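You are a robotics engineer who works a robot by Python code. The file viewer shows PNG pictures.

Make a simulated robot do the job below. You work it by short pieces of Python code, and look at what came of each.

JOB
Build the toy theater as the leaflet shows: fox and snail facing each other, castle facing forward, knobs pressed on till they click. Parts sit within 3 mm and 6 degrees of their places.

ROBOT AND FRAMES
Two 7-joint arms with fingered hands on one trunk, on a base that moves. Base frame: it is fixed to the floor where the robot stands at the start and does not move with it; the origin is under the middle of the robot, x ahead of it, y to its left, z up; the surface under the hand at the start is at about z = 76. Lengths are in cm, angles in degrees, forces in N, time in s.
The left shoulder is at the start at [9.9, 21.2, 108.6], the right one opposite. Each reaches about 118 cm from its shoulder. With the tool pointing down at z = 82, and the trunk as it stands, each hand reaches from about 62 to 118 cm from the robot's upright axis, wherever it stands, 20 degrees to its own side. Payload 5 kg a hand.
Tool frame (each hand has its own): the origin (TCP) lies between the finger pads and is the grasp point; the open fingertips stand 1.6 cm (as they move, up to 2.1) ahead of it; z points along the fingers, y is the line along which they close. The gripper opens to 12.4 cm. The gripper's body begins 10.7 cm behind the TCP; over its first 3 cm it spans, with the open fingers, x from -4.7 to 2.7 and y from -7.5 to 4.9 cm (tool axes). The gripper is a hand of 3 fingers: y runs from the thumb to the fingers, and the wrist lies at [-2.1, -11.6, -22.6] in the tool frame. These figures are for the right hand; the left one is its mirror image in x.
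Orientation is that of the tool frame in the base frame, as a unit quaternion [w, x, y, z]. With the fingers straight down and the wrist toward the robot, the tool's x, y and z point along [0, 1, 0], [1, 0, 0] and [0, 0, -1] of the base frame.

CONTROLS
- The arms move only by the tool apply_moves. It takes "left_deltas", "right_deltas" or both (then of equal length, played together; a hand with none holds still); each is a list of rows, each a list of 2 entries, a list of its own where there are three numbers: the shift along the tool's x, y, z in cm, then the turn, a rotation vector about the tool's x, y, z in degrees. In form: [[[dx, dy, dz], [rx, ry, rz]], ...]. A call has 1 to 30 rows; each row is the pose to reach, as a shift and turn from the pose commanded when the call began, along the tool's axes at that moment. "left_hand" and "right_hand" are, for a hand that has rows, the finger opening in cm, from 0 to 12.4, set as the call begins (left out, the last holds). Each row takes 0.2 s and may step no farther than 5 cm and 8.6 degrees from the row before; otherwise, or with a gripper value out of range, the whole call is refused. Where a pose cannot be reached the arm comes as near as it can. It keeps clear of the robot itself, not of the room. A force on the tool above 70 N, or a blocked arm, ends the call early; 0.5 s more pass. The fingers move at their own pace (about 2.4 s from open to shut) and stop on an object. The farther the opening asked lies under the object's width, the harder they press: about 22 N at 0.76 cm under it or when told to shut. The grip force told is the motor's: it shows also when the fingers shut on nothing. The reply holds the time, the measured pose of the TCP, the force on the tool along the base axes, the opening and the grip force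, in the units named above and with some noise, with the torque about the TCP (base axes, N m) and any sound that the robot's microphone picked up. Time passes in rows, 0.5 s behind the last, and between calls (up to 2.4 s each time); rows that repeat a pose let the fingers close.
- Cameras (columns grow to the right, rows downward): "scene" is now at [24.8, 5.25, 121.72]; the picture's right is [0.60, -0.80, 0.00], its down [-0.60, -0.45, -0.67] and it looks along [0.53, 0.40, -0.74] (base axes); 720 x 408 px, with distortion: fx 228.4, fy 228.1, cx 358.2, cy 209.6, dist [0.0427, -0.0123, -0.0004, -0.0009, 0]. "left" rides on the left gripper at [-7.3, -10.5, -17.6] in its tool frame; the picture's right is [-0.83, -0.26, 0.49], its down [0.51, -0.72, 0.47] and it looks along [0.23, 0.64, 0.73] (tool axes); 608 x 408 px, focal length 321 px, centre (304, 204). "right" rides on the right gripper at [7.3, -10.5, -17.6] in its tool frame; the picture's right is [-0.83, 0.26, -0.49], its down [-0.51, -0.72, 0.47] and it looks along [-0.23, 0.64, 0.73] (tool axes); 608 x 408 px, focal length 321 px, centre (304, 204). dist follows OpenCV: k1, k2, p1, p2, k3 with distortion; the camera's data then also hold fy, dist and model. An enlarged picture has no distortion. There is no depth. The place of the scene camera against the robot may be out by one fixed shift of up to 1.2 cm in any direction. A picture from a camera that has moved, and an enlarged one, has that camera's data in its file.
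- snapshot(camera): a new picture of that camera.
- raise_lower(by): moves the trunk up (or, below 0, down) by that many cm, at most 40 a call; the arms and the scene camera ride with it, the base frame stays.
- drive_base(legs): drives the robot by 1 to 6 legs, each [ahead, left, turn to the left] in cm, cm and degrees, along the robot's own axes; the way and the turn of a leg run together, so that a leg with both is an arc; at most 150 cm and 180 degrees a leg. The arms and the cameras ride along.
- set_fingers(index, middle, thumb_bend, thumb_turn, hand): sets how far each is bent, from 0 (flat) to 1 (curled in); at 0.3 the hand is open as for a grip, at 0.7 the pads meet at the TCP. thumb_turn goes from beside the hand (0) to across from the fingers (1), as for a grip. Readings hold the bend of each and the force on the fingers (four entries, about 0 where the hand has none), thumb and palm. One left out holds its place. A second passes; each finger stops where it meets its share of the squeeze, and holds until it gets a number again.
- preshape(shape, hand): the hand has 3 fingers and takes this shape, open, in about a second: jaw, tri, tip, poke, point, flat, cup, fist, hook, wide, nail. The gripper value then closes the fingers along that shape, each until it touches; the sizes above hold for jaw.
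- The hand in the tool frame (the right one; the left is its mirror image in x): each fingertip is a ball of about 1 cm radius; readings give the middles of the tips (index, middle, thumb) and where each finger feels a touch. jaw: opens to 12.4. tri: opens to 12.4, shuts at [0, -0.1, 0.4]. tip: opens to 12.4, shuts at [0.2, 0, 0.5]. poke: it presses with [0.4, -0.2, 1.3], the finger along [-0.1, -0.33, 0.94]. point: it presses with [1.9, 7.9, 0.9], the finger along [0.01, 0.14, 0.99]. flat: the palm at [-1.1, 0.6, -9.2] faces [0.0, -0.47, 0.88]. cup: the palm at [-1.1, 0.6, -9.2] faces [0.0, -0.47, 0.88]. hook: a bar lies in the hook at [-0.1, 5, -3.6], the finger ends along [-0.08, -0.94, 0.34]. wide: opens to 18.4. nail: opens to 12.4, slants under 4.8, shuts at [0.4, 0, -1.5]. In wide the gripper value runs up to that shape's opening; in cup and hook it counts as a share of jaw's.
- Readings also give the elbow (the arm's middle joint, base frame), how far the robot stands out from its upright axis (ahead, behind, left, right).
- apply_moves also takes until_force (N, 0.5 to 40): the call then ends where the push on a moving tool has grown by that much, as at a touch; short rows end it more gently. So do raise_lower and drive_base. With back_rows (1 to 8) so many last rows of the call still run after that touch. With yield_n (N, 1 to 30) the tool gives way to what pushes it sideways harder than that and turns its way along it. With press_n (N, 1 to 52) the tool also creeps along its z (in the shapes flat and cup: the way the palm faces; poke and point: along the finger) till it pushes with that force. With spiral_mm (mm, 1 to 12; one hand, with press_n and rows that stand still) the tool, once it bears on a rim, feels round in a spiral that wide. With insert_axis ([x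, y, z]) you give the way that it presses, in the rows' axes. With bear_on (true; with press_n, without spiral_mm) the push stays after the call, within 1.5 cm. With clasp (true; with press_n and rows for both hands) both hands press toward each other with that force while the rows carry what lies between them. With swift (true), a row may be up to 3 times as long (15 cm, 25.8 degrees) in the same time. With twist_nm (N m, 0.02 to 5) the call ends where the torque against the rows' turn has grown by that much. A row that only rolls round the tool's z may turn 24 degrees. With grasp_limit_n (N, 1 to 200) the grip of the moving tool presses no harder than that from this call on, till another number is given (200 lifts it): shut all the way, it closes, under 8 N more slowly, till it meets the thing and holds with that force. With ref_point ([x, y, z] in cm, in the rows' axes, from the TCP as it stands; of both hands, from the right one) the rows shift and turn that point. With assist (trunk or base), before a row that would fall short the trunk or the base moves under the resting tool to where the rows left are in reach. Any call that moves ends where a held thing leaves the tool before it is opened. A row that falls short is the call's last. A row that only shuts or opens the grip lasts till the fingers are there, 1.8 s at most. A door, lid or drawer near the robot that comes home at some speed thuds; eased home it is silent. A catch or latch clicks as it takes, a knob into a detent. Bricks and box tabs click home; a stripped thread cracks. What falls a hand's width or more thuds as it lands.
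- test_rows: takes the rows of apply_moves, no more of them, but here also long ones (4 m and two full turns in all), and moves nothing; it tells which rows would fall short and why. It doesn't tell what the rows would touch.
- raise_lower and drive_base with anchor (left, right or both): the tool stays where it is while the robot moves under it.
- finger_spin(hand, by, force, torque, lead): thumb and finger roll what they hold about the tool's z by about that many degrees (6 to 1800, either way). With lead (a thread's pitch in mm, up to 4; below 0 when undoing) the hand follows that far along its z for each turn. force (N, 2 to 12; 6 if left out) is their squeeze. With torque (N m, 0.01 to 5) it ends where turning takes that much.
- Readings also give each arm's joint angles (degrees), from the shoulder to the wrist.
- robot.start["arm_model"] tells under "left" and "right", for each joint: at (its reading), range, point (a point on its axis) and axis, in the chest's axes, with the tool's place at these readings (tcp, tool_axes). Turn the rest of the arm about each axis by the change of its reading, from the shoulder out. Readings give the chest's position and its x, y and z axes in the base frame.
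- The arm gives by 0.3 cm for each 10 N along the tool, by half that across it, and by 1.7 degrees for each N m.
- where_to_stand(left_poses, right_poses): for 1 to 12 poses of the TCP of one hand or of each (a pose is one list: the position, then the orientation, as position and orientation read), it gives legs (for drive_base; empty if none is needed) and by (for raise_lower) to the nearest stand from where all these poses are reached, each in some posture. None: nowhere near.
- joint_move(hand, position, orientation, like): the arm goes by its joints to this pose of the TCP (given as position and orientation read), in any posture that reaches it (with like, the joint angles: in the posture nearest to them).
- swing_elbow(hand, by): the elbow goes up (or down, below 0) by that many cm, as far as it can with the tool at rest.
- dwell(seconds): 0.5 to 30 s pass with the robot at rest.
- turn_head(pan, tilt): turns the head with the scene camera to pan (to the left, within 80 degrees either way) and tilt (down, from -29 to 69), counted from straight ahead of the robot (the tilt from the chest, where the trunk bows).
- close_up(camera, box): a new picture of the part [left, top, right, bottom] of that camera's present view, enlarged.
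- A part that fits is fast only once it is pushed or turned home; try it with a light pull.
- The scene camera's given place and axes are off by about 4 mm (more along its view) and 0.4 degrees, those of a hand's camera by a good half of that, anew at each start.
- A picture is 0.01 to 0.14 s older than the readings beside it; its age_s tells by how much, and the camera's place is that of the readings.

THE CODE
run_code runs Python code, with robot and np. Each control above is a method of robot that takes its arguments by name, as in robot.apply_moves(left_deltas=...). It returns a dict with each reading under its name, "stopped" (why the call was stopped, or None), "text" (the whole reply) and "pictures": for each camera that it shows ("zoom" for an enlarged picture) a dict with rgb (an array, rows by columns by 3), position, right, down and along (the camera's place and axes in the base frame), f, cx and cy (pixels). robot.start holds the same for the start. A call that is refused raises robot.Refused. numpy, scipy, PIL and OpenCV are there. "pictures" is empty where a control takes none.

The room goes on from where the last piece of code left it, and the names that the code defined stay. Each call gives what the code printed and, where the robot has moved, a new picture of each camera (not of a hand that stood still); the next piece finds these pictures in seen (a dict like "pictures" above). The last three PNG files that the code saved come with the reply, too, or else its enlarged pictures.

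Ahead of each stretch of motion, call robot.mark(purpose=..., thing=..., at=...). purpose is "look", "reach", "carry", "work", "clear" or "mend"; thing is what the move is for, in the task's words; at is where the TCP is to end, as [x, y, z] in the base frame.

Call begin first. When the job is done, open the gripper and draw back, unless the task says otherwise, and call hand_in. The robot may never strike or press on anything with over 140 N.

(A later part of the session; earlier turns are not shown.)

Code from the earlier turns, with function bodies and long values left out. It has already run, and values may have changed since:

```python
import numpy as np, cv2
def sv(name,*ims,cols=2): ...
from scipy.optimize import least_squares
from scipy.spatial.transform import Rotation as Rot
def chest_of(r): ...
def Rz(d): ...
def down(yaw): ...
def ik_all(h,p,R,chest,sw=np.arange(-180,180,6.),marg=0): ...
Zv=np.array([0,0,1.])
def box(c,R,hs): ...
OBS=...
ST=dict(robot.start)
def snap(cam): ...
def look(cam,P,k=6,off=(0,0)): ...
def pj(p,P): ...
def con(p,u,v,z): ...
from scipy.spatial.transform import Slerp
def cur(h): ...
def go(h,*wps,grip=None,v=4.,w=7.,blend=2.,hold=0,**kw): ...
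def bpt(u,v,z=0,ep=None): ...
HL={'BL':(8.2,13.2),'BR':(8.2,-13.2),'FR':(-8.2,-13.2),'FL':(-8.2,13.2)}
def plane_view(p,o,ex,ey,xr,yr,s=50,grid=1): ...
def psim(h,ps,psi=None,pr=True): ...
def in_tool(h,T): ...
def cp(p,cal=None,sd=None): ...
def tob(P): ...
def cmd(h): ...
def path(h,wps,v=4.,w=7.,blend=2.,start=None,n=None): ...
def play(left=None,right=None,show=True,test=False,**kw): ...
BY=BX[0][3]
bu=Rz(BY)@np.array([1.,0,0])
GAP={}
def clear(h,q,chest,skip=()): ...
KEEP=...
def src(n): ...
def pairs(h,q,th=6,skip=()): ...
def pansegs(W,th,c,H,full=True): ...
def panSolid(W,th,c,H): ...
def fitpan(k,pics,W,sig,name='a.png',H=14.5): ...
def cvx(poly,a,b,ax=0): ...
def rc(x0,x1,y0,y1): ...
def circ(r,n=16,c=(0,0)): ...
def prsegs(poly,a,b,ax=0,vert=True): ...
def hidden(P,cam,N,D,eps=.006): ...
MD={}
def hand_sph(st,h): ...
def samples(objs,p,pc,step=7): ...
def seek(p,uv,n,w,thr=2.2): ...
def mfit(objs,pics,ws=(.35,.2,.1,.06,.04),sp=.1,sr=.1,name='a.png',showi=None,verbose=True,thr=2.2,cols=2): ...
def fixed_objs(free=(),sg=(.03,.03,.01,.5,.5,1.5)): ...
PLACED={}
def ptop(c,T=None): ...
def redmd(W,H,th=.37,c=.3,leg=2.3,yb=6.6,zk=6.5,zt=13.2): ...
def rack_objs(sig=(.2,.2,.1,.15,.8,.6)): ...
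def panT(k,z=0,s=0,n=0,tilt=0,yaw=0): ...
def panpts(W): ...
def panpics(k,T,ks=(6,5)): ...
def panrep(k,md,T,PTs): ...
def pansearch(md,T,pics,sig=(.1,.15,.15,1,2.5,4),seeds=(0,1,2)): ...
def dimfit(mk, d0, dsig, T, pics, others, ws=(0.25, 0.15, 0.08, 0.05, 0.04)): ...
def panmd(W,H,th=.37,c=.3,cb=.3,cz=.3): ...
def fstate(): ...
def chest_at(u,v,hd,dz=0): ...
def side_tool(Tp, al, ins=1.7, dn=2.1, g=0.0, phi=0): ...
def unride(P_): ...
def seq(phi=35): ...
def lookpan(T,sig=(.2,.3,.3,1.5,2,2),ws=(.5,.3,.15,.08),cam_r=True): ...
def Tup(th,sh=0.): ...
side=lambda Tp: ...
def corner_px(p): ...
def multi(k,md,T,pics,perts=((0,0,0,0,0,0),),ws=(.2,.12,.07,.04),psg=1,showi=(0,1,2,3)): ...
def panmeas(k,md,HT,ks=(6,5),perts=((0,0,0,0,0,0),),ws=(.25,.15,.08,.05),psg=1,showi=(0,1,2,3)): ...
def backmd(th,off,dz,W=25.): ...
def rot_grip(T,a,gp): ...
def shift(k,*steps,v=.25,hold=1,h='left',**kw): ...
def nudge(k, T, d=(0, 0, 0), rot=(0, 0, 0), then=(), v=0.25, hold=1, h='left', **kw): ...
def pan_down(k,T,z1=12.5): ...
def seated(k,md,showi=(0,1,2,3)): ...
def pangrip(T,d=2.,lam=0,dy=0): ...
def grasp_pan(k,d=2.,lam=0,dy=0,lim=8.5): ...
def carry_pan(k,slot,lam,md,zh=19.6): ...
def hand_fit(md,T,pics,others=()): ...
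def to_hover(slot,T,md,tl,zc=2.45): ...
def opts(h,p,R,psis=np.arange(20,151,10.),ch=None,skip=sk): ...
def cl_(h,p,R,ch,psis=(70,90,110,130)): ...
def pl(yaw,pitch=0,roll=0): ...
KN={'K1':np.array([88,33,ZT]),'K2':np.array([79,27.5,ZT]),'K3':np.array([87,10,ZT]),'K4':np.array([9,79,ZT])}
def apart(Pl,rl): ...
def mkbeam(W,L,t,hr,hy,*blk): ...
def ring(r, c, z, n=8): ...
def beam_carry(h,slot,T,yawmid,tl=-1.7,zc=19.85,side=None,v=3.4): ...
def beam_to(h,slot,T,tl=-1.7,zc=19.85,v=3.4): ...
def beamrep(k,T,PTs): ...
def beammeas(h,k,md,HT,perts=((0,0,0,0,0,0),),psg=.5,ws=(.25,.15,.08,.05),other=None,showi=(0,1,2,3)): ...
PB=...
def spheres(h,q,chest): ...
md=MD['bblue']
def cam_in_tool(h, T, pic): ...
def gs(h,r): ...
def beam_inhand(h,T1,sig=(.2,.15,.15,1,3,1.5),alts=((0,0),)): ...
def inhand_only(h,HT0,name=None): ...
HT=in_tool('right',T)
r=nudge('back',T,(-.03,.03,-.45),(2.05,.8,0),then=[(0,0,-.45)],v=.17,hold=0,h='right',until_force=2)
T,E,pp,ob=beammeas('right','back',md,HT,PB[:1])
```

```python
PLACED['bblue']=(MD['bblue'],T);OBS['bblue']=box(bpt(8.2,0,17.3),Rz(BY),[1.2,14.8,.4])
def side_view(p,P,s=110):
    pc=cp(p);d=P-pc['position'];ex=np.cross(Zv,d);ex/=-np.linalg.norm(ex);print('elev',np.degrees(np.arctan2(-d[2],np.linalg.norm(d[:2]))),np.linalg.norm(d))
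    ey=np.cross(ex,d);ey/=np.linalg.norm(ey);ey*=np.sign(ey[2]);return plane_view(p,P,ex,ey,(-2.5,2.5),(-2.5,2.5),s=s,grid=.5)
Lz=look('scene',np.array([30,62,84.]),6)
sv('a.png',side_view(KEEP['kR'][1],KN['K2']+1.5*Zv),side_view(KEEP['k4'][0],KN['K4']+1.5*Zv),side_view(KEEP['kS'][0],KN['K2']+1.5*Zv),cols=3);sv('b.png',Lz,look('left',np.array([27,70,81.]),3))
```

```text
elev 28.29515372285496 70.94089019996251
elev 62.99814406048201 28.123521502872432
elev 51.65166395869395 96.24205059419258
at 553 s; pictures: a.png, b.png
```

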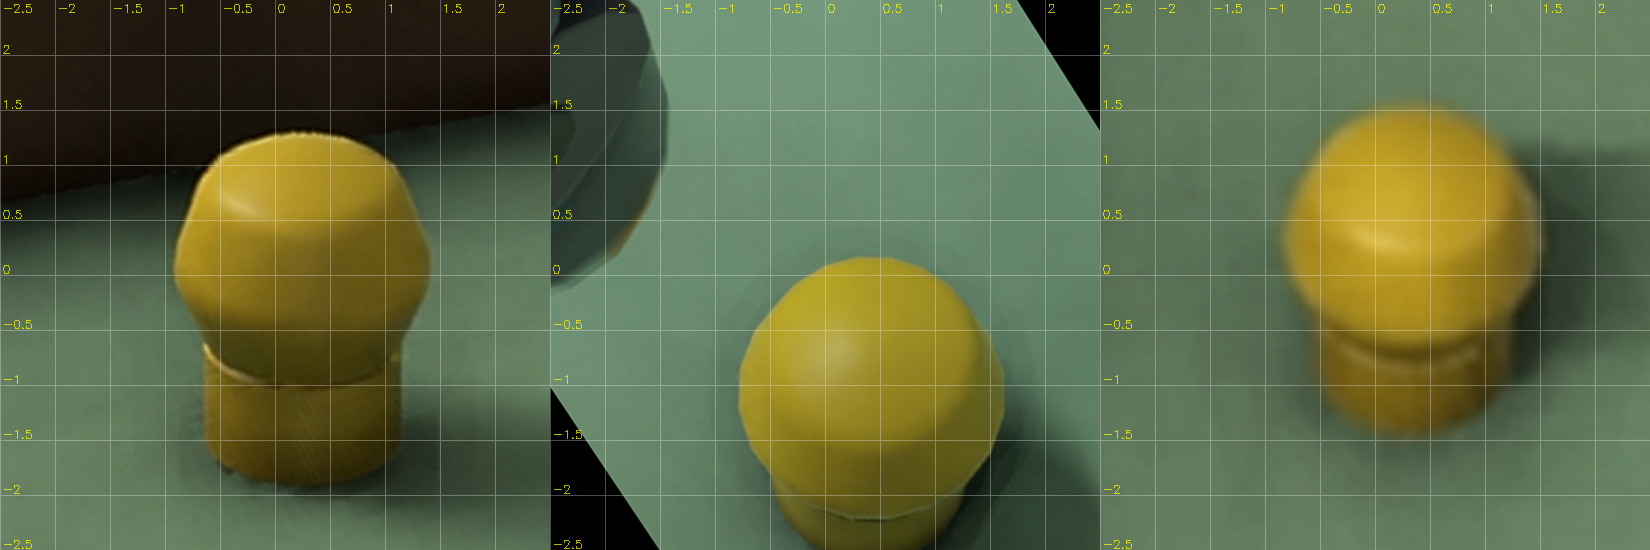

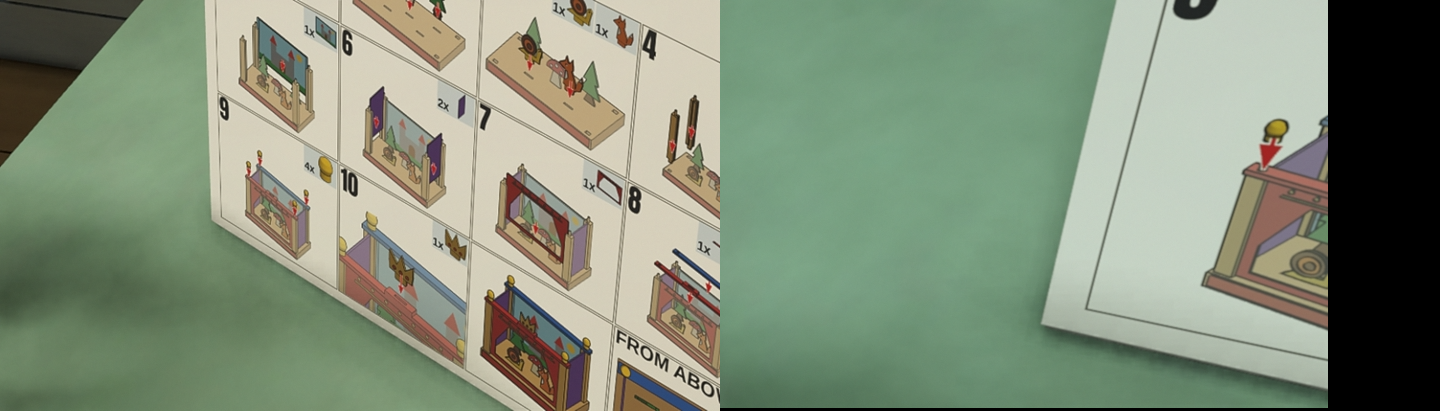

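```python
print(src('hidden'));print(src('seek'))
def mkknob(r0=.9,h0=1.03,rn=.8,r1=1.16,z1=1.78,r2=.88,z2=2.58,r3=.3,z3=2.88):
    parts=[[(r0,0),(r0,h0)],[(rn,h0),(r1,z1),(r2,z2),(r3,z3)]];A=np.arange(72)*2*np.pi/72;PS=[np.vstack([np.c_[r*np.cos(A),r*np.sin(A),np.full(72,z)] for r,z in pr]) for pr in parts];occ=[]
    for pr in parts:
        N=[];D=[]
        for (ra,za),(rb,zb) in zip(pr[:-1],pr[1:]):
            n=np.array([zb-za,ra-rb]);n/=np.linalg.norm(n)
            for a in A[::4]: N.append([n[0]*np.cos(a),n[0]*np.sin(a),n[1]]);D.append(n[0]*ra*.975+n[1]*za-.01)
        occ.append((np.array(N+[[0,0,1],[0,0,-1]]),np.array(D+[pr[-1][1]-.01,-pr[0][1]-.01])))
    def dyn(cl,ppc):
        v=np.array([0,0,1.4])-cl;v/=np.linalg.norm(v);e1=np.cross(v,[.01,.02,1]);e1/=np.linalg.norm(e1);e2=np.cross(v,e1);out=[]
        for P in PS:
            d=P-cl;uv=np.c_[d@e1,d@e2]/(d@v)[:,None];hl=ConvexHull(uv).vertices;Q=P[np.r_[hl,hl[0]]];U=uv[np.r_[hl,hl[0]]]*np.linalg.norm(cl)
            s=np.r_[0,np.cumsum(np.linalg.norm(np.diff(U,axis=0),axis=1))];t=np.arange(0,s[-1]-1e-6,max(.11,4/ppc));j=np.searchsorted(s,t,'right')-1
            m=Q[j]+((t-s[j])/(s[j+1]-s[j]))[:,None]*(Q[j+1]-Q[j]);tg=(U[j+1]-U[j])/(s[j+1]-s[j])[:,None];tg=tg[:,:1]*e1+tg[:,1:]*e2
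            out.append(np.stack([m-tg*3.6/ppc,m+tg*3.6/ppc],1))
        return np.concatenate(out)
    return dict(segs=np.zeros((0,2,3)),occ=occ,dyn=dyn)
from scipy.spatial import ConvexHull
s_=src('samples').replace("        for c,r,z0,z1 in md.get('cyl',[]):","        if 'dyn' in md: sg=md['dyn'](cl,p['f']/max((T[0]-cam)@pc['along'],5))\n        for c,r,z0,z1 in md.get('cyl',[]):")
SAMPLES_SRC=s_;exec(s_)
MD['knob']=mkknob()
def kob(T,sig=(.3,.3,.03,0,0,0),n='k'): return dict(n=n,md=MD['knob'],T=T,sig=sig)
KT={k:(np.r_[v[:2],76.03],np.eye(3)) for k,v in KN.items()}
KT['K4']=(np.r_[con(KEEP['k4'][0],304+0,204,77.8)[:2]*0+KN['K4'][:2],76.03],np.eye(3))
def kcent(p,z=77.8,near=None):
    im=p['rgb'].astype(int);m=((im[...,0]>1.05*im[...,1])&(im[...,2]<.3*im[...,0])&(im[...,0]>95)).astype(np.uint8);n,lab,st,ce=cv2.connectedComponentsWithStats(cv2.morphologyEx(m,cv2.MORPH_OPEN,np.ones((3,3))))
    P=[con(p,*ce[i],z) for i in range(1,n) if st[i,4]>60];return min(P,key=lambda x:np.linalg.norm(x[:2]-near[:2]))
for k,p_ in (('K1',KEEP['kS'][0]),('K2',KEEP['kS'][0]),('K3',KEEP['kS'][0]),('K4',KEEP['k4'][0])): KT[k]=(np.r_[kcent(p_,77.8,KN[k])[:2],76.03],np.eye(3));print(k,KT[k][0])
pk=[dict(KEEP['kR'][1]),dict(KEEP['kR'][2]),dict(KEEP['kS'][0]),dict(KEEP['knobR'])];ob=[kob(KT[k],n=k) for k in ('K1','K2','K3')];mfit(ob,pk,ws=(.4,.25,.12,.06))
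for o in ob: KT[o['n']]=o['T'];print(o['n'],o['T'][0],tob(o['T'][0]))
pk=[look('left',KT['K4'][0]+1.5*Zv,6),look('scene',KT['K4'][0]+1.5*Zv,6)];ob=[kob(KT['K4'])];mfit(ob,pk,ws=(.25,.12,.06,.04),name='b.png');KT['K4']=ob[0]['T'];print(KT['K4'][0])
```

```text
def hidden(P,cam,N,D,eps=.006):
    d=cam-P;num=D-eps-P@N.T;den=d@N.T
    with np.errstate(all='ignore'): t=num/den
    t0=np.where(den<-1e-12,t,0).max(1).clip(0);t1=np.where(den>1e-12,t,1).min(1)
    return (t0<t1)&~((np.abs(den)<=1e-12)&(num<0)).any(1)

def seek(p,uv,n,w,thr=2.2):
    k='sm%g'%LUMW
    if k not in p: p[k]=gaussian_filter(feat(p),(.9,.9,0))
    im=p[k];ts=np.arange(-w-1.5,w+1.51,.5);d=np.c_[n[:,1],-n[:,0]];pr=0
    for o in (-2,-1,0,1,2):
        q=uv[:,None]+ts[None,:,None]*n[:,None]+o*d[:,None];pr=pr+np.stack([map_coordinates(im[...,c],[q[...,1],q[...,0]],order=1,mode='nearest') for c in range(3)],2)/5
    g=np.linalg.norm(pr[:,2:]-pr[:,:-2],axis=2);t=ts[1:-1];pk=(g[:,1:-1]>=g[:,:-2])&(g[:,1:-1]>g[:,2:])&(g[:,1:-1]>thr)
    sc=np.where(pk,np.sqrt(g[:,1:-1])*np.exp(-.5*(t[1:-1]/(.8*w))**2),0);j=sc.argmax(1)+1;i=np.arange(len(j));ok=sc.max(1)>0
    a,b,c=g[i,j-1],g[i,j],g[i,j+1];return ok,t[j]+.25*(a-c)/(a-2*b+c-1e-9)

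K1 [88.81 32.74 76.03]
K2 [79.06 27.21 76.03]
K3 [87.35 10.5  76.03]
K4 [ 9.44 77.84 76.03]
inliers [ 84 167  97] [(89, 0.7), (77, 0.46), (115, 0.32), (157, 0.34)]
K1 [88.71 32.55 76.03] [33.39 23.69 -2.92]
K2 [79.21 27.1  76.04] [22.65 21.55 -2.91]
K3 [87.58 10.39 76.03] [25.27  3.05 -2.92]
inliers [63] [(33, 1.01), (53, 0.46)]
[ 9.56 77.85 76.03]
at 553 s; pictures: a.png, b.png
```

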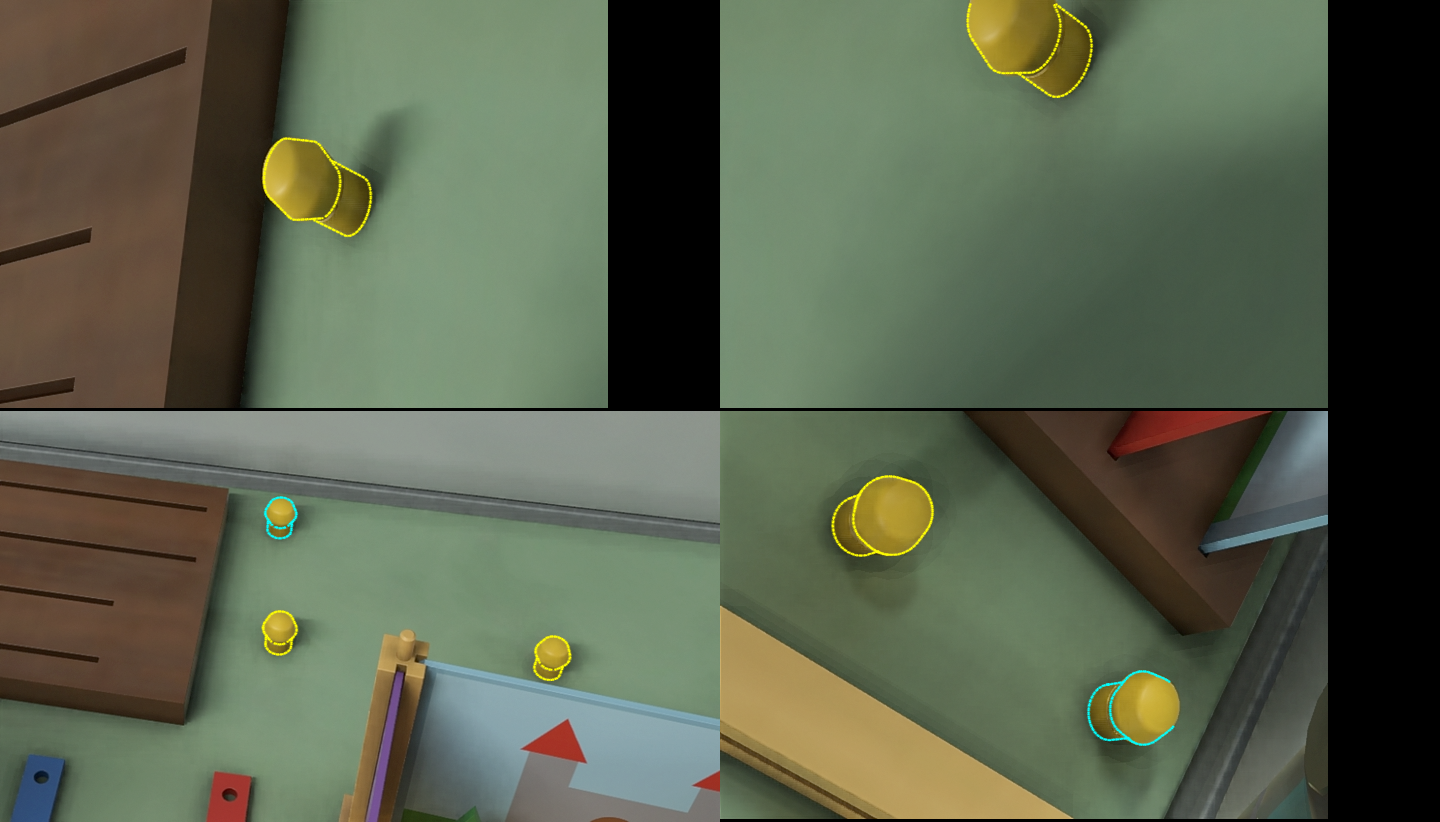

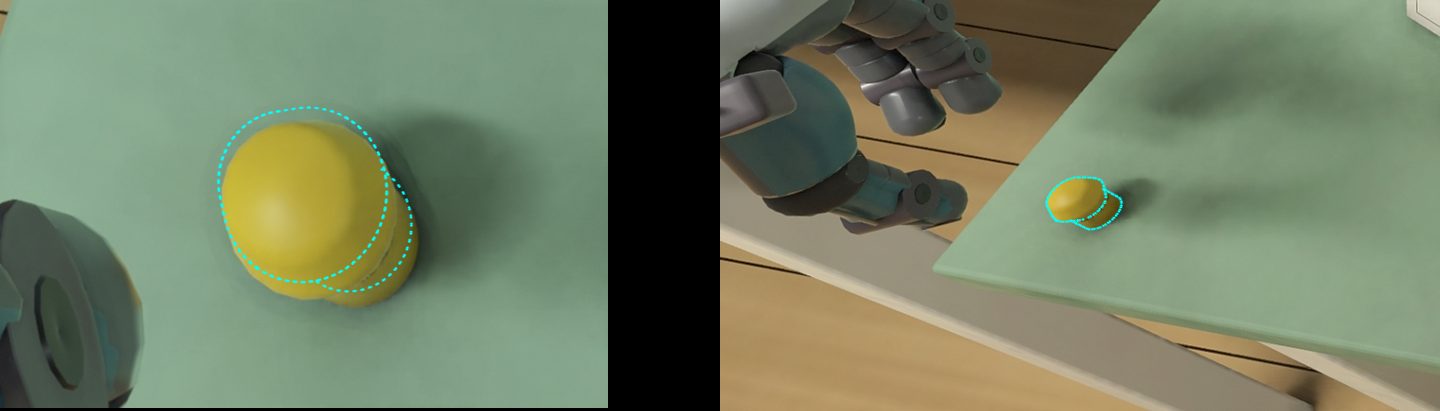

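```python
GAP['left']=GAP['right']=3.6;ch=chest_of(ST);print(OBS['wall'])
def brief(h,p,R,psis=(70,85,100,115),skip=('board',)):
    o=[(int(psi),clear(h,q,ch,skip),np.round(q[[2,4,5,6]]).astype(int).tolist()) for psi,q in ik_all(h,p,R,ch,sw=np.array(psis,float),marg=5) if q[1]<125 and q[5]<0]
    return [(a,b[0]) for a,b,c in o],(o[-2 if len(o)>1 else 0][1][1],o[-2 if len(o)>1 else 0][2]) if o else None
for k in ('K3','K2','K1'):
    for yw in (80,110,140,170): print(k,'right',yw,*brief('right',KT[k][0]+1.7*Zv,down(yw)))
for k in ('K2','K1'):
    for yw in (-40,-10,20,50): print(k,'left',yw,*brief('left',KT[k][0]+1.7*Zv,down(yw)))
skp=('bred','bblue','postBL','postBR','postFL','postFR','L','R','back','red')
for c in HL:
    for h,yws in (('right',(18,108,150,198)),('left',(-71,-30,18))):
        for yw in yws: print(c,h,yw,*brief(h,bpt(*HL[c],19.3),down(yw),skip=skp))
GAP.clear()
```

```text
(array([103.84,  41.96, 100.  ]), array([[ 0.93, -0.37,  0.  ],
       [ 0.37,  0.93,  0.  ],
       [ 0.  ,  0.  ,  1.  ]]), array([ 10., 200., 100.]))
K3 right 80 [(70, -0.5), (85, 1.5), (100, 1.5), (115, 1.5)] ('cam-bblue', [-98, 96, -27, -29])
K3 right 110 [(70, 1.6), (85, 4.1), (100, 4.8), (115, 4.8)] ('knuck-table', [-98, 124, -46, -79])
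K3 right 140 [(70, 3.0), (85, 4.6), (100, 4.6), (115, 4.6)] ('wrist-wall', [-98, 127, -69, -108])
K3 right 170 [(70, 1.0), (85, 1.0), (100, 1.0), (115, 1.0)] ('wrist-wall', [-99, 121, -88, -133])
K2 right 80 [(70, -1.0), (85, -1.0), (100, -1.0), (115, -1.0)] ('cam-bblue', [-106, 75, -25, 3])
K2 right 110 [(70, 1.3), (85, 1.3), (100, 1.3), (115, 1.3)] ('tip-rack', [-104, 119, -38, -63])
K2 right 140 [(70, 1.6), (85, 1.6), (100, 1.6), (115, 1.6)] ('tip-rack', [-103, 130, -61, -98])
K2 right 170 [(70, 2.4), (85, 2.4), (100, 2.4), (115, 2.4)] ('knuck-rack', [-104, 126, -85, -127])
K1 right 80 [(70, 0.7), (85, 0.7), (100, 0.7), (115, 0.7)] ('tip-rack', [-104, 107, -28, -31])
K1 right 110 [(70, 0.1), (85, 0.1), (100, 0.1), (115, 0.1)] ('tip-rack', [-102, 136, -54, -86])
K1 right 140 [] None
K1 right 170 [] None
K2 left -40 [(70, -1.6), (85, 1.8), (100, 1.8), (115, 1.8)] ('tip-rack', [-106, 102, -28, -33])
K2 left -10 [(70, -3.3), (85, 1.0), (100, 2.7), (115, 2.7)] ('tip-rack', [-108, 48, -30, 43])
K2 left 20 [(70, -3.3), (85, -0.1), (100, -0.1), (115, -0.1)] ('cam-bblue', [-110, 31, -50, 85])
K2 left 50 [(70, -1.9), (85, -0.5), (100, -0.5), (115, -0.5)] ('wrist-postBL', [-111, 36, -70, 110])
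K1 left -40 [(70, 0.6), (85, 0.6), (100, 0.6), (115, 0.6)] ('tip-rack', [-103, 127, -38, -62])
K1 left -10 [(70, 1.0), (85, 1.0), (100, 1.0), (115, 1.0)] ('knuck-wall', [-105, 78, -26, 11])
K1 left 20 [(70, 1.0), (85, 1.0), (100, 1.0), (115, 1.0)] ('knuck-wall', [-107, 44, -40, 69])
K1 left 50 [(70, 1.2), (85, 1.2), (100, 1.2), (115, 1.2)] ('knuck-wall', [-108, 42, -60, 96])
BL right 18 [(70, 8.6), (85, 8.6), (100, 8.6), (115, 8.6)] ('tip-treeL', [-110, 38, -81, 105])
BL right 108 [(70, 8.7), (85, 8.7), (100, 8.7), (115, 8.7)] ('tip-treeL', [-106, 98, -39, -28])
BL right 150 [(70, 9.4), (85, 9.4), (100, 9.4), (115, 9.4)] ('tip-treeL', [-105, 123, -62, -80])
BL right 198 [(70, 8.4), (85, 8.4), (100, 8.4), (115, 8.4)] ('tip-treeL', [-104, 121, -89, -117])
BL left -71 [(70, 8.5), (85, 8.6), (100, 8.6), (115, 8.6)] ('tip-treeL', [-106, 108, -42, -41])
BL left -30 [(70, 8.6), (85, 9.4), (100, 9.4), (115, 9.4)] ('tip-treeL', [-108, 58, -40, 36])
BL left 18 [(70, 8.6), (85, 8.6), (100, 8.6), (115, 8.6)] ('tip-treeL', [-109, 39, -73, 96])
BR right 18 [(70, 8.6), (85, 8.6), (100, 8.6), (115, 8.6)] ('tip-treeR', [-104, 34, -63, 81])
BR right 108 [(70, 8.5), (85, 8.5), (100, 8.5), (115, 8.5), (115, 8.5)] ('tip-treeR', [40, 130, -40, -72])
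BR right 150 [(70, 8.0), (85, 8.0), (100, 8.0), (115, 8.0)] ('tip-treeR', [-101, 123, -75, -99])
BR right 198 [(85, 8.4), (100, 8.4), (115, 8.4)] ('tip-treeR', [-103, 113, -98, -131])
BR left -71 [(70, 8.7), (85, 8.7), (100, 8.7), (115, 8.7)] ('tip-treeR', [-106, 102, -38, -23])
BR left -30 [(70, 8.2), (85, 8.3), (100, 8.3), (115, 8.3)] ('tip-treeR', [-107, 54, -46, 53])
BR left 18 [(70, 8.6), (85, 8.6), (100, 8.6), (115, 8.6)] ('tip-treeR', [-108, 47, -79, 103])
FR right 18 [] None
FR right 108 [(70, 5.9), (85, 5.9), (100, 5.9), (115, 5.9)] ('knuck-bblock', [-6, 102, -47, -53])
FR right 150 [(70, 6.1), (85, 6.1), (100, 6.1), (115, 6.1)] ('knuck-bblock', [-100, 115, -68, -90])
FR right 198 [(85, 8.0), (100, 8.0), (115, 8.0)] ('fing-bblock', [-106, 110, -90, -119])
FR left -71 [(70, 6.4), (85, 6.4), (100, 6.4), (115, 6.4)] ('tip-bblock', [-109, 74, -36, 12])
FR left -30 [(70, 6.5), (85, 7.1), (100, 7.1), (115, 7.1)] ('tip-bblock', [-110, 41, -59, 76])
FR left 18 [(70, 8.0), (85, 8.0), (100, 8.0), (115, 8.0)] ('fing-bblock', [-110, 47, -91, 121])
FL right 18 [] None
FL right 108 [(70, 6.4), (85, 6.4), (100, 6.4), (115, 6.4)] ('tip-bblock', [-111, 70, -37, 2])
FL right 150 [(70, 7.1), (85, 7.1), (100, 7.1), (115, 7.1)] ('tip-bblock', [-109, 110, -50, -62])
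FL right 198 [(70, 8.0), (85, 8.0), (100, 8.0), (115, 8.0)] ('fing-bblock', [-108, 118, -76, -100])
FL left -71 [(70, 5.9), (85, 5.9), (100, 5.9), (115, 5.9)] ('knuck-bblock', [-110, 85, -37, -16])
FL left -30 [(70, 6.6), (85, 6.6), (100, 6.6), (115, 6.6)] ('knuck-bblock', [-113, 38, -50, 58])
FL left 18 [(70, 8.0), (85, 8.0), (100, 8.0), (115, 8.0)] ('fing-bblock', [-115, 33, -87, 113])
at 553 s; pictures: none, as the robot has not moved
```

```python
p,R=cur('right');Y3=128;Rk=down(Y3);pk_=KT['K3'][0]+.35*Rk[:,0]+6.5*Zv;sl=Slerp([0,1],Rot.from_matrix([R,Rk]))
w=[(p+2.5*Zv,R,1.3),(p+5.5*Zv+2*bu,sl(.08).as_matrix()),(np.r_[(p*.25+pk_*.75)[:2],101.],sl(.72).as_matrix()),(pk_+8*Zv,Rk),(pk_,Rk,2.)]
GAP['right']=3.8;ps=path('right',w,v=3.5,w=7.5,blend=2,start=(p,R));o_=psim('right',ps);GAP.clear();print([x[2] for x in o_[3::2]]);t=play(right=ps,test=True);print(t)
if t.startswith('every'):
    robot.mark(purpose='clear',thing='blue beam',at=list(map(float,p+5.5*Zv)))
    r=play(right=[(p,R)]*3+ps[:5],right_hand=3.8)
    pics=[snap('right'),look('right',bpt(8.2,-13.2,18),4),look('right',bpt(-8.2,-13.2,18),5),look('right',bpt(8.2,13.2,18),4),look('scene',bpt(0,13,18),6),look('scene',bpt(0,-13,18),6),look('scene',bpt(0,0,10),3.5)]
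    KEEP['afterblue']=pics
    robot.mark(purpose='reach',thing='knob',at=list(map(float,KT['K3'][0]+1.7*Zv)))
    r=play(right=ps[5:])
def kfit(h,T,sig=(.3,.3,.03,0,0,0),name='a.png',extra=()):
    c=T[0]+1.4*T[1][:,2];pk=[look(h,c,2),look(h,c,4),look(h,c,6)]+list(extra);ob=[kob(T,sig)];mfit(ob,pk,ws=(.45,.25,.12,.06,.04),sp=1e-4,sr=1e-4,name=name,showi=(1,2));return ob[0]['T']
T=kfit('right',KT['K3']);print(T[0],KT['K3'][0])
```

```text
unreach 0 min (0.6, 'tip-bblue') psi [99, 99, 99, 99, 99, 99, 99] end q [ 78.  37. -97.  62. 126. -61. -92.] marg 19
[(3.5, 'tip-bblue'), (4.2, 'tip-bblue'), (5.6, 'tip-bblue'), (8.0, 'wrist-wall'), (7.3, 'wrist-wall'), (7.0, 'wrist-wall'), (7.0, 'wrist-wall'), (7.0, 'wrist-wall')]
every row is in reach
right fingertips at the last pose, as now bent (base frame): [[85.4, 11.1, 81.9], [87.4, 12.7, 81.9], [88.5, 8.5, 82.0]]
t 556.3 None {}
  right p [75.74, 2.99, 102.15] F [-0.2, 0.8, -0.3] gap 3.66 err [ 0.07  0.14 -0.09] 0.3 psi 97 (4.2, 'tip-bblue') [  92   44  -99   88  124  -95 -117]
t 559.4 None {}
  right p [87.24, 10.13, 82.39] F [0.1, -0.6, 0.8] gap 3.66 err [-0.06 -0.05 -0.14] 0.5 psi 100 (6.9, 'wrist-wall') [ 78  37 -98  62 127 -60 -92]
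Traceback (most recent call last):
  File "code296", line 13, in <module>
    T=kfit('right',KT['K3']);print(T[0],KT['K3'][0])
  File "code296", line 12, in kfit
    c=T[0]+1.4*T[1][:,2];pk=[look(h,c,2),look(h,c,4),look(h,c,6)]+list(extra);ob=[kob(T,sig)];mfit(ob,pk,ws=(.45,.25,.12,.06,.04),sp=1e-4,sr=1e-4,name=name,showi=(1,2));return ob[0]['T']
                                                                                              ~~~~^^^^^^^^^^^^^^^^^^^^^^^^^^^^^^^^^^^^^^^^^^^^^^^^^^^^^^^^^^^^^^^^^^^^^^
  File "code151", line 98, in mfit
    s=least_squares(f,x[fr],max_nfev=14,x_scale=sig[fr]);x[fr]=s.x
  File "code151", line 97, in f
    z=x.copy();z[fr]=y;r=np.concatenate([e/d[4] for e,d in zip(res(z),dat) if d is not None]);return np.r_[np.sign(r)*np.sqrt(np.log1p(r*r))*.6,y/sig[fr]]
                         ~~~~~~~~~~~~~~^^^^^^^^^^^^^^^^^^^^^^^^^^^^^^^^^^^^^^^^^^^^^^^^^^^^^^
ValueError: need at least one array to concatenate
at 559 s; pictures: scene, right, 2466_zoom.png, 2468_zoom.png, 2470_zoom.png
```

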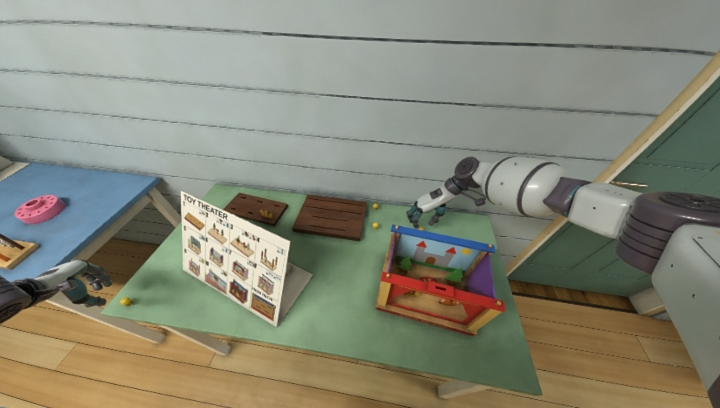

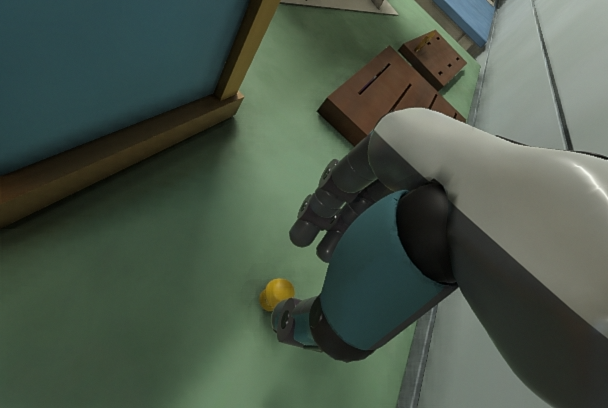

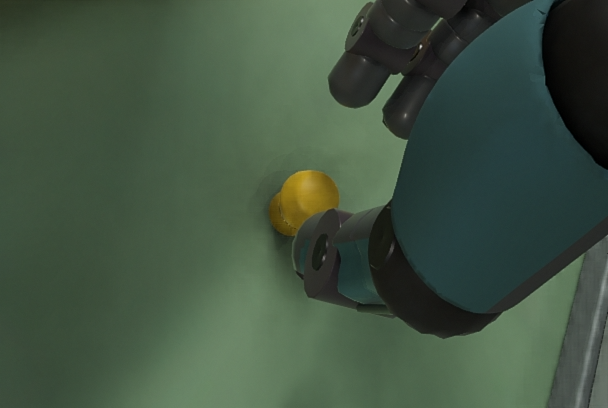

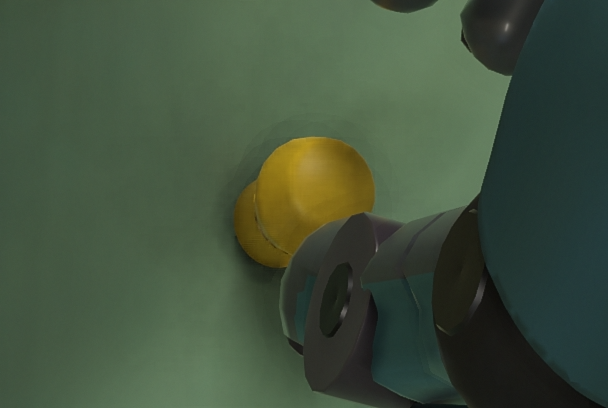

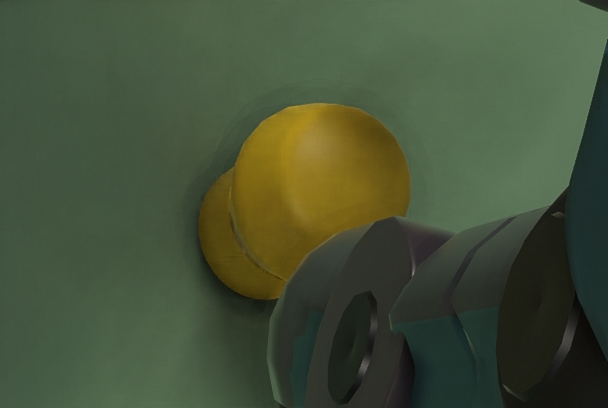

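```python
def yel(p):
    if 'yel' not in p:
        im=cv2.GaussianBlur(p['rgb'],(0,0),.8).astype(float);p['yel']=(im[...,0]>1.04*im[...,1])&(im[...,1]>.55*im[...,0])&(im[...,2]<.3*im[...,0])&(im[...,0]>35)
    return p['yel']
s_=SAMPLES_SRC.replace("        for h in ('left','right'):\n","""        if 'dyn' in md:
            cc=pj(pc,T[0]+T[1][:,2]*np.where(Pl[:,2:]>1.04,1.9,.5));dd=cc-uv;dd/=np.linalg.norm(dd,axis=1)[:,None]+1e-9;ppc=p['f']/max((T[0]-cam)@pc['along'],5)
            qq=np.clip(np.round(uv+dd*max(2.5,.09*ppc)).astype(int),0,[W-1,H-1]);ok&=yel(p)[qq[:,1],qq[:,0]]
        for h in (() if 'dyn' in md else ('left','right')):\n""")
SAMPLES_SRC2=s_;exec(s_)
def kfit(h,T,sig=(.3,.3,.03,0,0,0),name='a.png',extra=()):
    c=T[0]+1.4*T[1][:,2];pk=[look(h,c,1.5),look(h,c,3.5),look(h,c,6)]+list(extra);ob=[kob(T,sig)];mfit(ob,pk,ws=(.4,.25,.12,.06,.04),sp=1e-4,sr=1e-4,name=name,showi=(1,2));return ob[0]['T'],pk
T,pk=kfit('right',KT['K3']);print(T[0],KT['K3'][0],in_tool('right',T)[0])
T4,pk=kfit('left',KT['K4'],name='b.png');print(T4[0],KT['K4'][0])
```

```text
inliers [147] [(37, 0.3), (74, 0.29), (72, 0.55)]
[87.56 10.42 76.05] [87.58 10.39 76.03] [-0.44 -0.03  6.34]
inliers [130] [(31, 0.49), (75, 0.25), (69, 0.92)]
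[ 9.46 77.63 76.06] [ 9.56 77.85 76.03]
at 559 s; pictures: a.png, b.png
```

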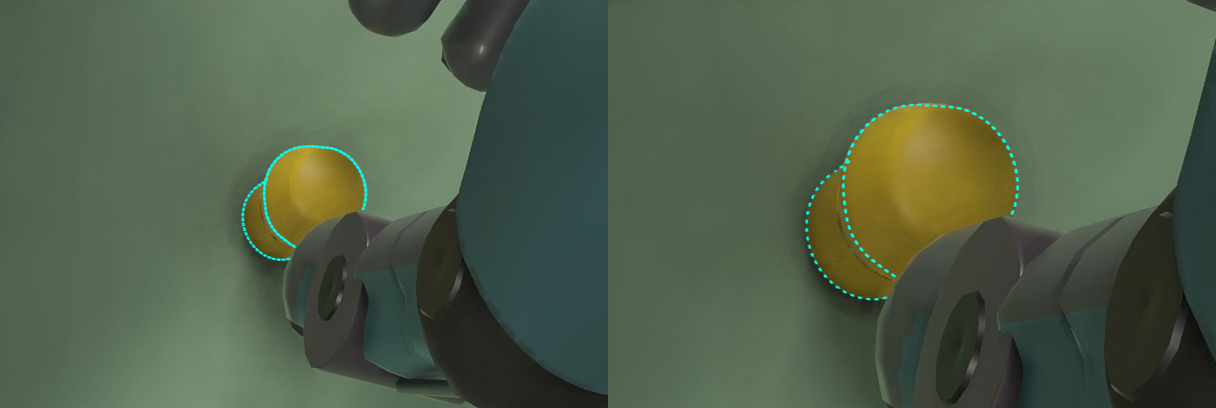

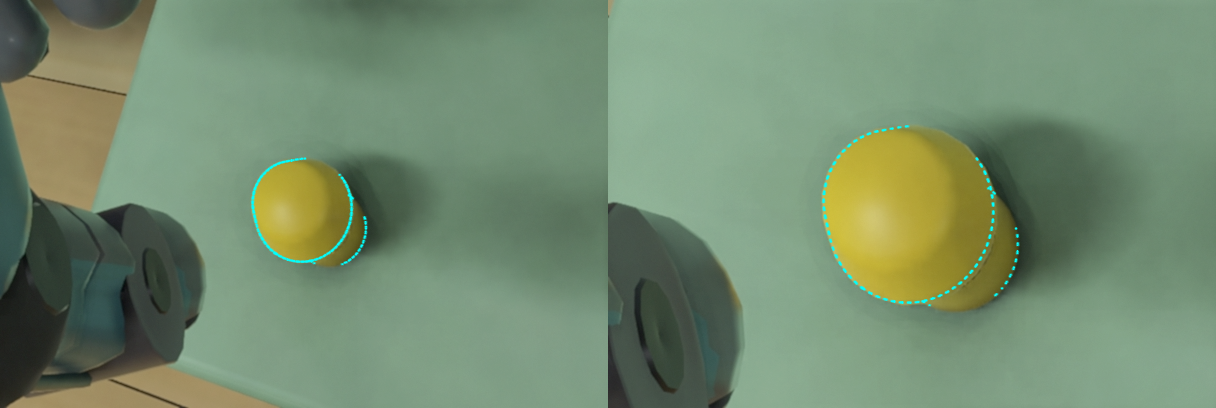

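```python
def yel(p):
    if 'yel' not in p:
        im=cv2.GaussianBlur(p['rgb'],(0,0),.8).astype(float);p['yel']=(im[...,0]>.93*im[...,1])&(im[...,1]>.55*im[...,0])&(im[...,2]<.36*im[...,0])&(im[...,0]>30)
    return p['yel']
KT['K3']=T;KT['K4']=T4
views_=[(look('right',T[0]+1.4*Zv,6),T),(look('left',T4[0]+1.4*Zv,6),T4),(dict(KEEP['kR'][1]),KT['K2']),(dict(KEEP['kR'][2]),KT['K3']),(dict(KEEP['knobR']),KT['K2'])]
def sil(d,T,pc):
    r0,h0,rn,r1,z1,r2,z2,r3,z3=d;A=np.arange(48)*2*np.pi/48;o=[]
    for pr in ([(r0,0),(r0,h0)],[(rn,h0),(r1,z1),(r2,z2),(r3,z3)]):
        P=np.vstack([np.c_[r*np.cos(A),r*np.sin(A),np.full(48,z)] for r,z in pr])@T[1].T+T[0];uv=pj(pc,P);o.append(ConvexHull(uv).equations)
    return o
d=np.array([.9,1.03,.8,1.16,1.78,.88,2.58,.3,2.88]);d00=d.copy()
for it in range(3):
    obs=[];Ts_=[]
    for p_,T_ in views_:
        p_.pop('yel',None);ob=[dict(n='k',md=mkknob(*d),T=T_,sig=(.3,.3,.02,0,0,0))];mfit(ob,[p_],ws=(.12,.08,.05),sp=1e-4,sr=1e-4,name=None,verbose=False);pc=cp(p_)
        oi,Pl,uv,n=samples(ob,p_,pc);ppc=p_['f']/((ob[0]['T'][0]-pc['position'])@pc['along']);ok,t=seek(p_,uv,n,max(.07*ppc,2),3)
        E_=sil(d,ob[0]['T'],pc);dd=np.min([(uv@e[:,:2].T+e[:,2]).max(1) for e in E_],0);ok&=dd>-1.5
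        obs.append((pc,(uv+t[:,None]*n)[ok],ppc));Ts_.append(ob[0]['T'])
    def F(x):
        o=[]
        for i,((pc,m,ppc),T_) in enumerate(zip(obs,Ts_)):
            E_=sil(x[:9],(T_[0]+np.r_[x[9+2*i:11+2*i],0],T_[1]),pc);o.append(np.min([(m@e[:,:2].T+e[:,2]).max(1) for e in E_],0)/ppc/.015)
        r=np.concatenate(o);return np.r_[np.sign(r)*np.sqrt(np.log1p(r*r)),(x[:9]-d00)/.1]
    s=least_squares(F,np.r_[d,np.zeros(10)],diff_step=None,x_scale=.05,max_nfev=25);d=s.x[:9];print(np.round(d,3).tolist(),[len(o[1]) for o in obs],np.median(np.abs(s.fun[:-9]))*.015)
MD['knob']=mkknob(*d);KD=d
T,pk=kfit('right',KT['K3']);print(T[0]);KT['K3']=T;T4,pk=kfit('left',KT['K4'],name='b.png');print(T4[0]);KT['K4']=T4
```

```text
[0.887, 1.001, 0.881, 1.165, 1.793, 0.913, 2.571, 0.3, 2.88] [58, 67, 71, 57, 72] 0.0057633984691429566
[0.885, 1.002, 0.877, 1.167, 1.794, 0.883, 2.633, 0.3, 2.88] [59, 69, 75, 61, 72] 0.006384509116182884
[0.885, 1.001, 0.878, 1.168, 1.788, 0.882, 2.634, 0.3, 2.88] [59, 70, 75, 61, 72] 0.0064695841983570725
inliers [164] [(38, 0.39), (76, 0.38), (76, 0.57)]
[87.57 10.41 76.02]
inliers [164] [(39, 0.66), (87, 0.41), (85, 0.52)]
[ 9.46 77.61 76.06]
at 559 s; pictures: a.png, b.png
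```

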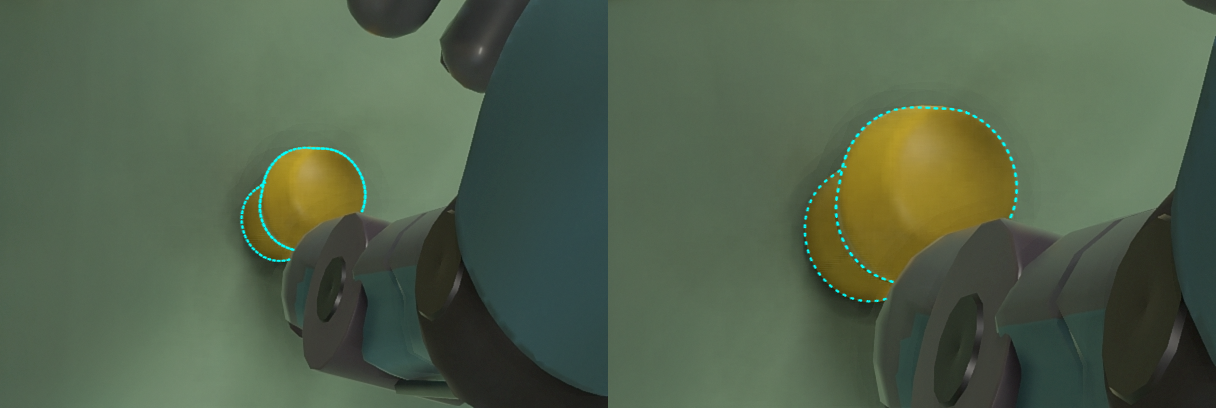

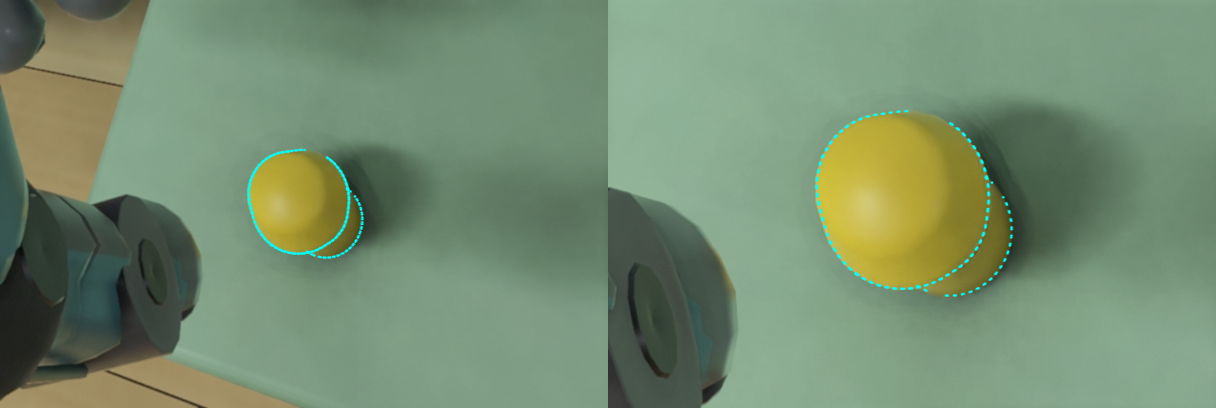

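```python
KD[2]=.81;MD['knob']=mkknob(*KD)
def knob_tool(h,T,R,zt=1.65): return T[0]-R@[-.34*(1 if h=='right' else -1),-.22,zt],R
def knob_grasp(h,T,R,lim=10,pre=()):
    g=knob_tool(h,T,R);r=go(h,*pre,(g[0]+2.4*Zv,R,1.2),(g[0]+.6*Zv,R,.8),g+(.35,),blend=1.,until_force=3)
    if r['stopped']: return None
    T1,pk=kfit(h,T,sig=(.15,.15,.1,0,0,0),name='b.png');a=cam_in_tool(h,T1,pk[0])[0];print('knob in tool',a,'table z in tool',in_tool(h,T)[0][2])
    p,R=cmd(h);e=np.r_[a[:2]-np.array([-.34*(1 if h=='right' else -1),-.22]),0];e=np.clip(e,-.3,.3)
    r=play(**{h:[(p+R@e,R)]*8,h+'_hand':0},grasp_limit_n=lim,show=False)
    if ST[h+'_grasp_force']<lim*.7: r=play(**{h:[cmd(h)]*3},show=False)
    gs(h,r);return r
r=knob_grasp('right',KT['K3'],Rk)
T,pk=kfit('right',KT['K3'],sig=(.25,.25,.15,3,3,0));a=cam_in_tool('right',T,pk[0]);print(T[0],a[0],np.degrees(a[1][:2,2]))
```

```text
t 561.8 None {}
  right p [87.31, 10.55, 77.7] F [-0.5, -0.3, 2.3] gap 3.66 err [0.15 0.17 0.03] 0.3 psi 100 (4.8, 'knuck-table') [ 75  33 -98  56 127 -60 -96]
inliers [157] [(55, 0.75), (94, 0.64), (95, 0.88)]
knob in tool [-0.22 -0.27  1.46] table z in tool 1.6793751453431016
 F [-0.4, 0.2, 1.5] gap 0.69 gf 7.0 bend [0.71, 0.68, 0.67, 1.0] touch [[0.19, 0.53, 0.3], [-1.13, 0.85, 0.38], [-0.24, -0.88, 0.36]]
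  tips [[0.92, 0.79, 0.44], [-1.56, 1.25, 0.49], [0.09, -1.46, 0.29]] ff [3.3, 5.7, 6.4]
inliers [19] [(7, 0.65), (13, 1.56), (16, 0.57)]
[87.5  10.41 76.06] [-0.34 -0.08  1.55] [-0.37  0.32]
at 564 s; pictures: scene, right, b.png, a.png
```

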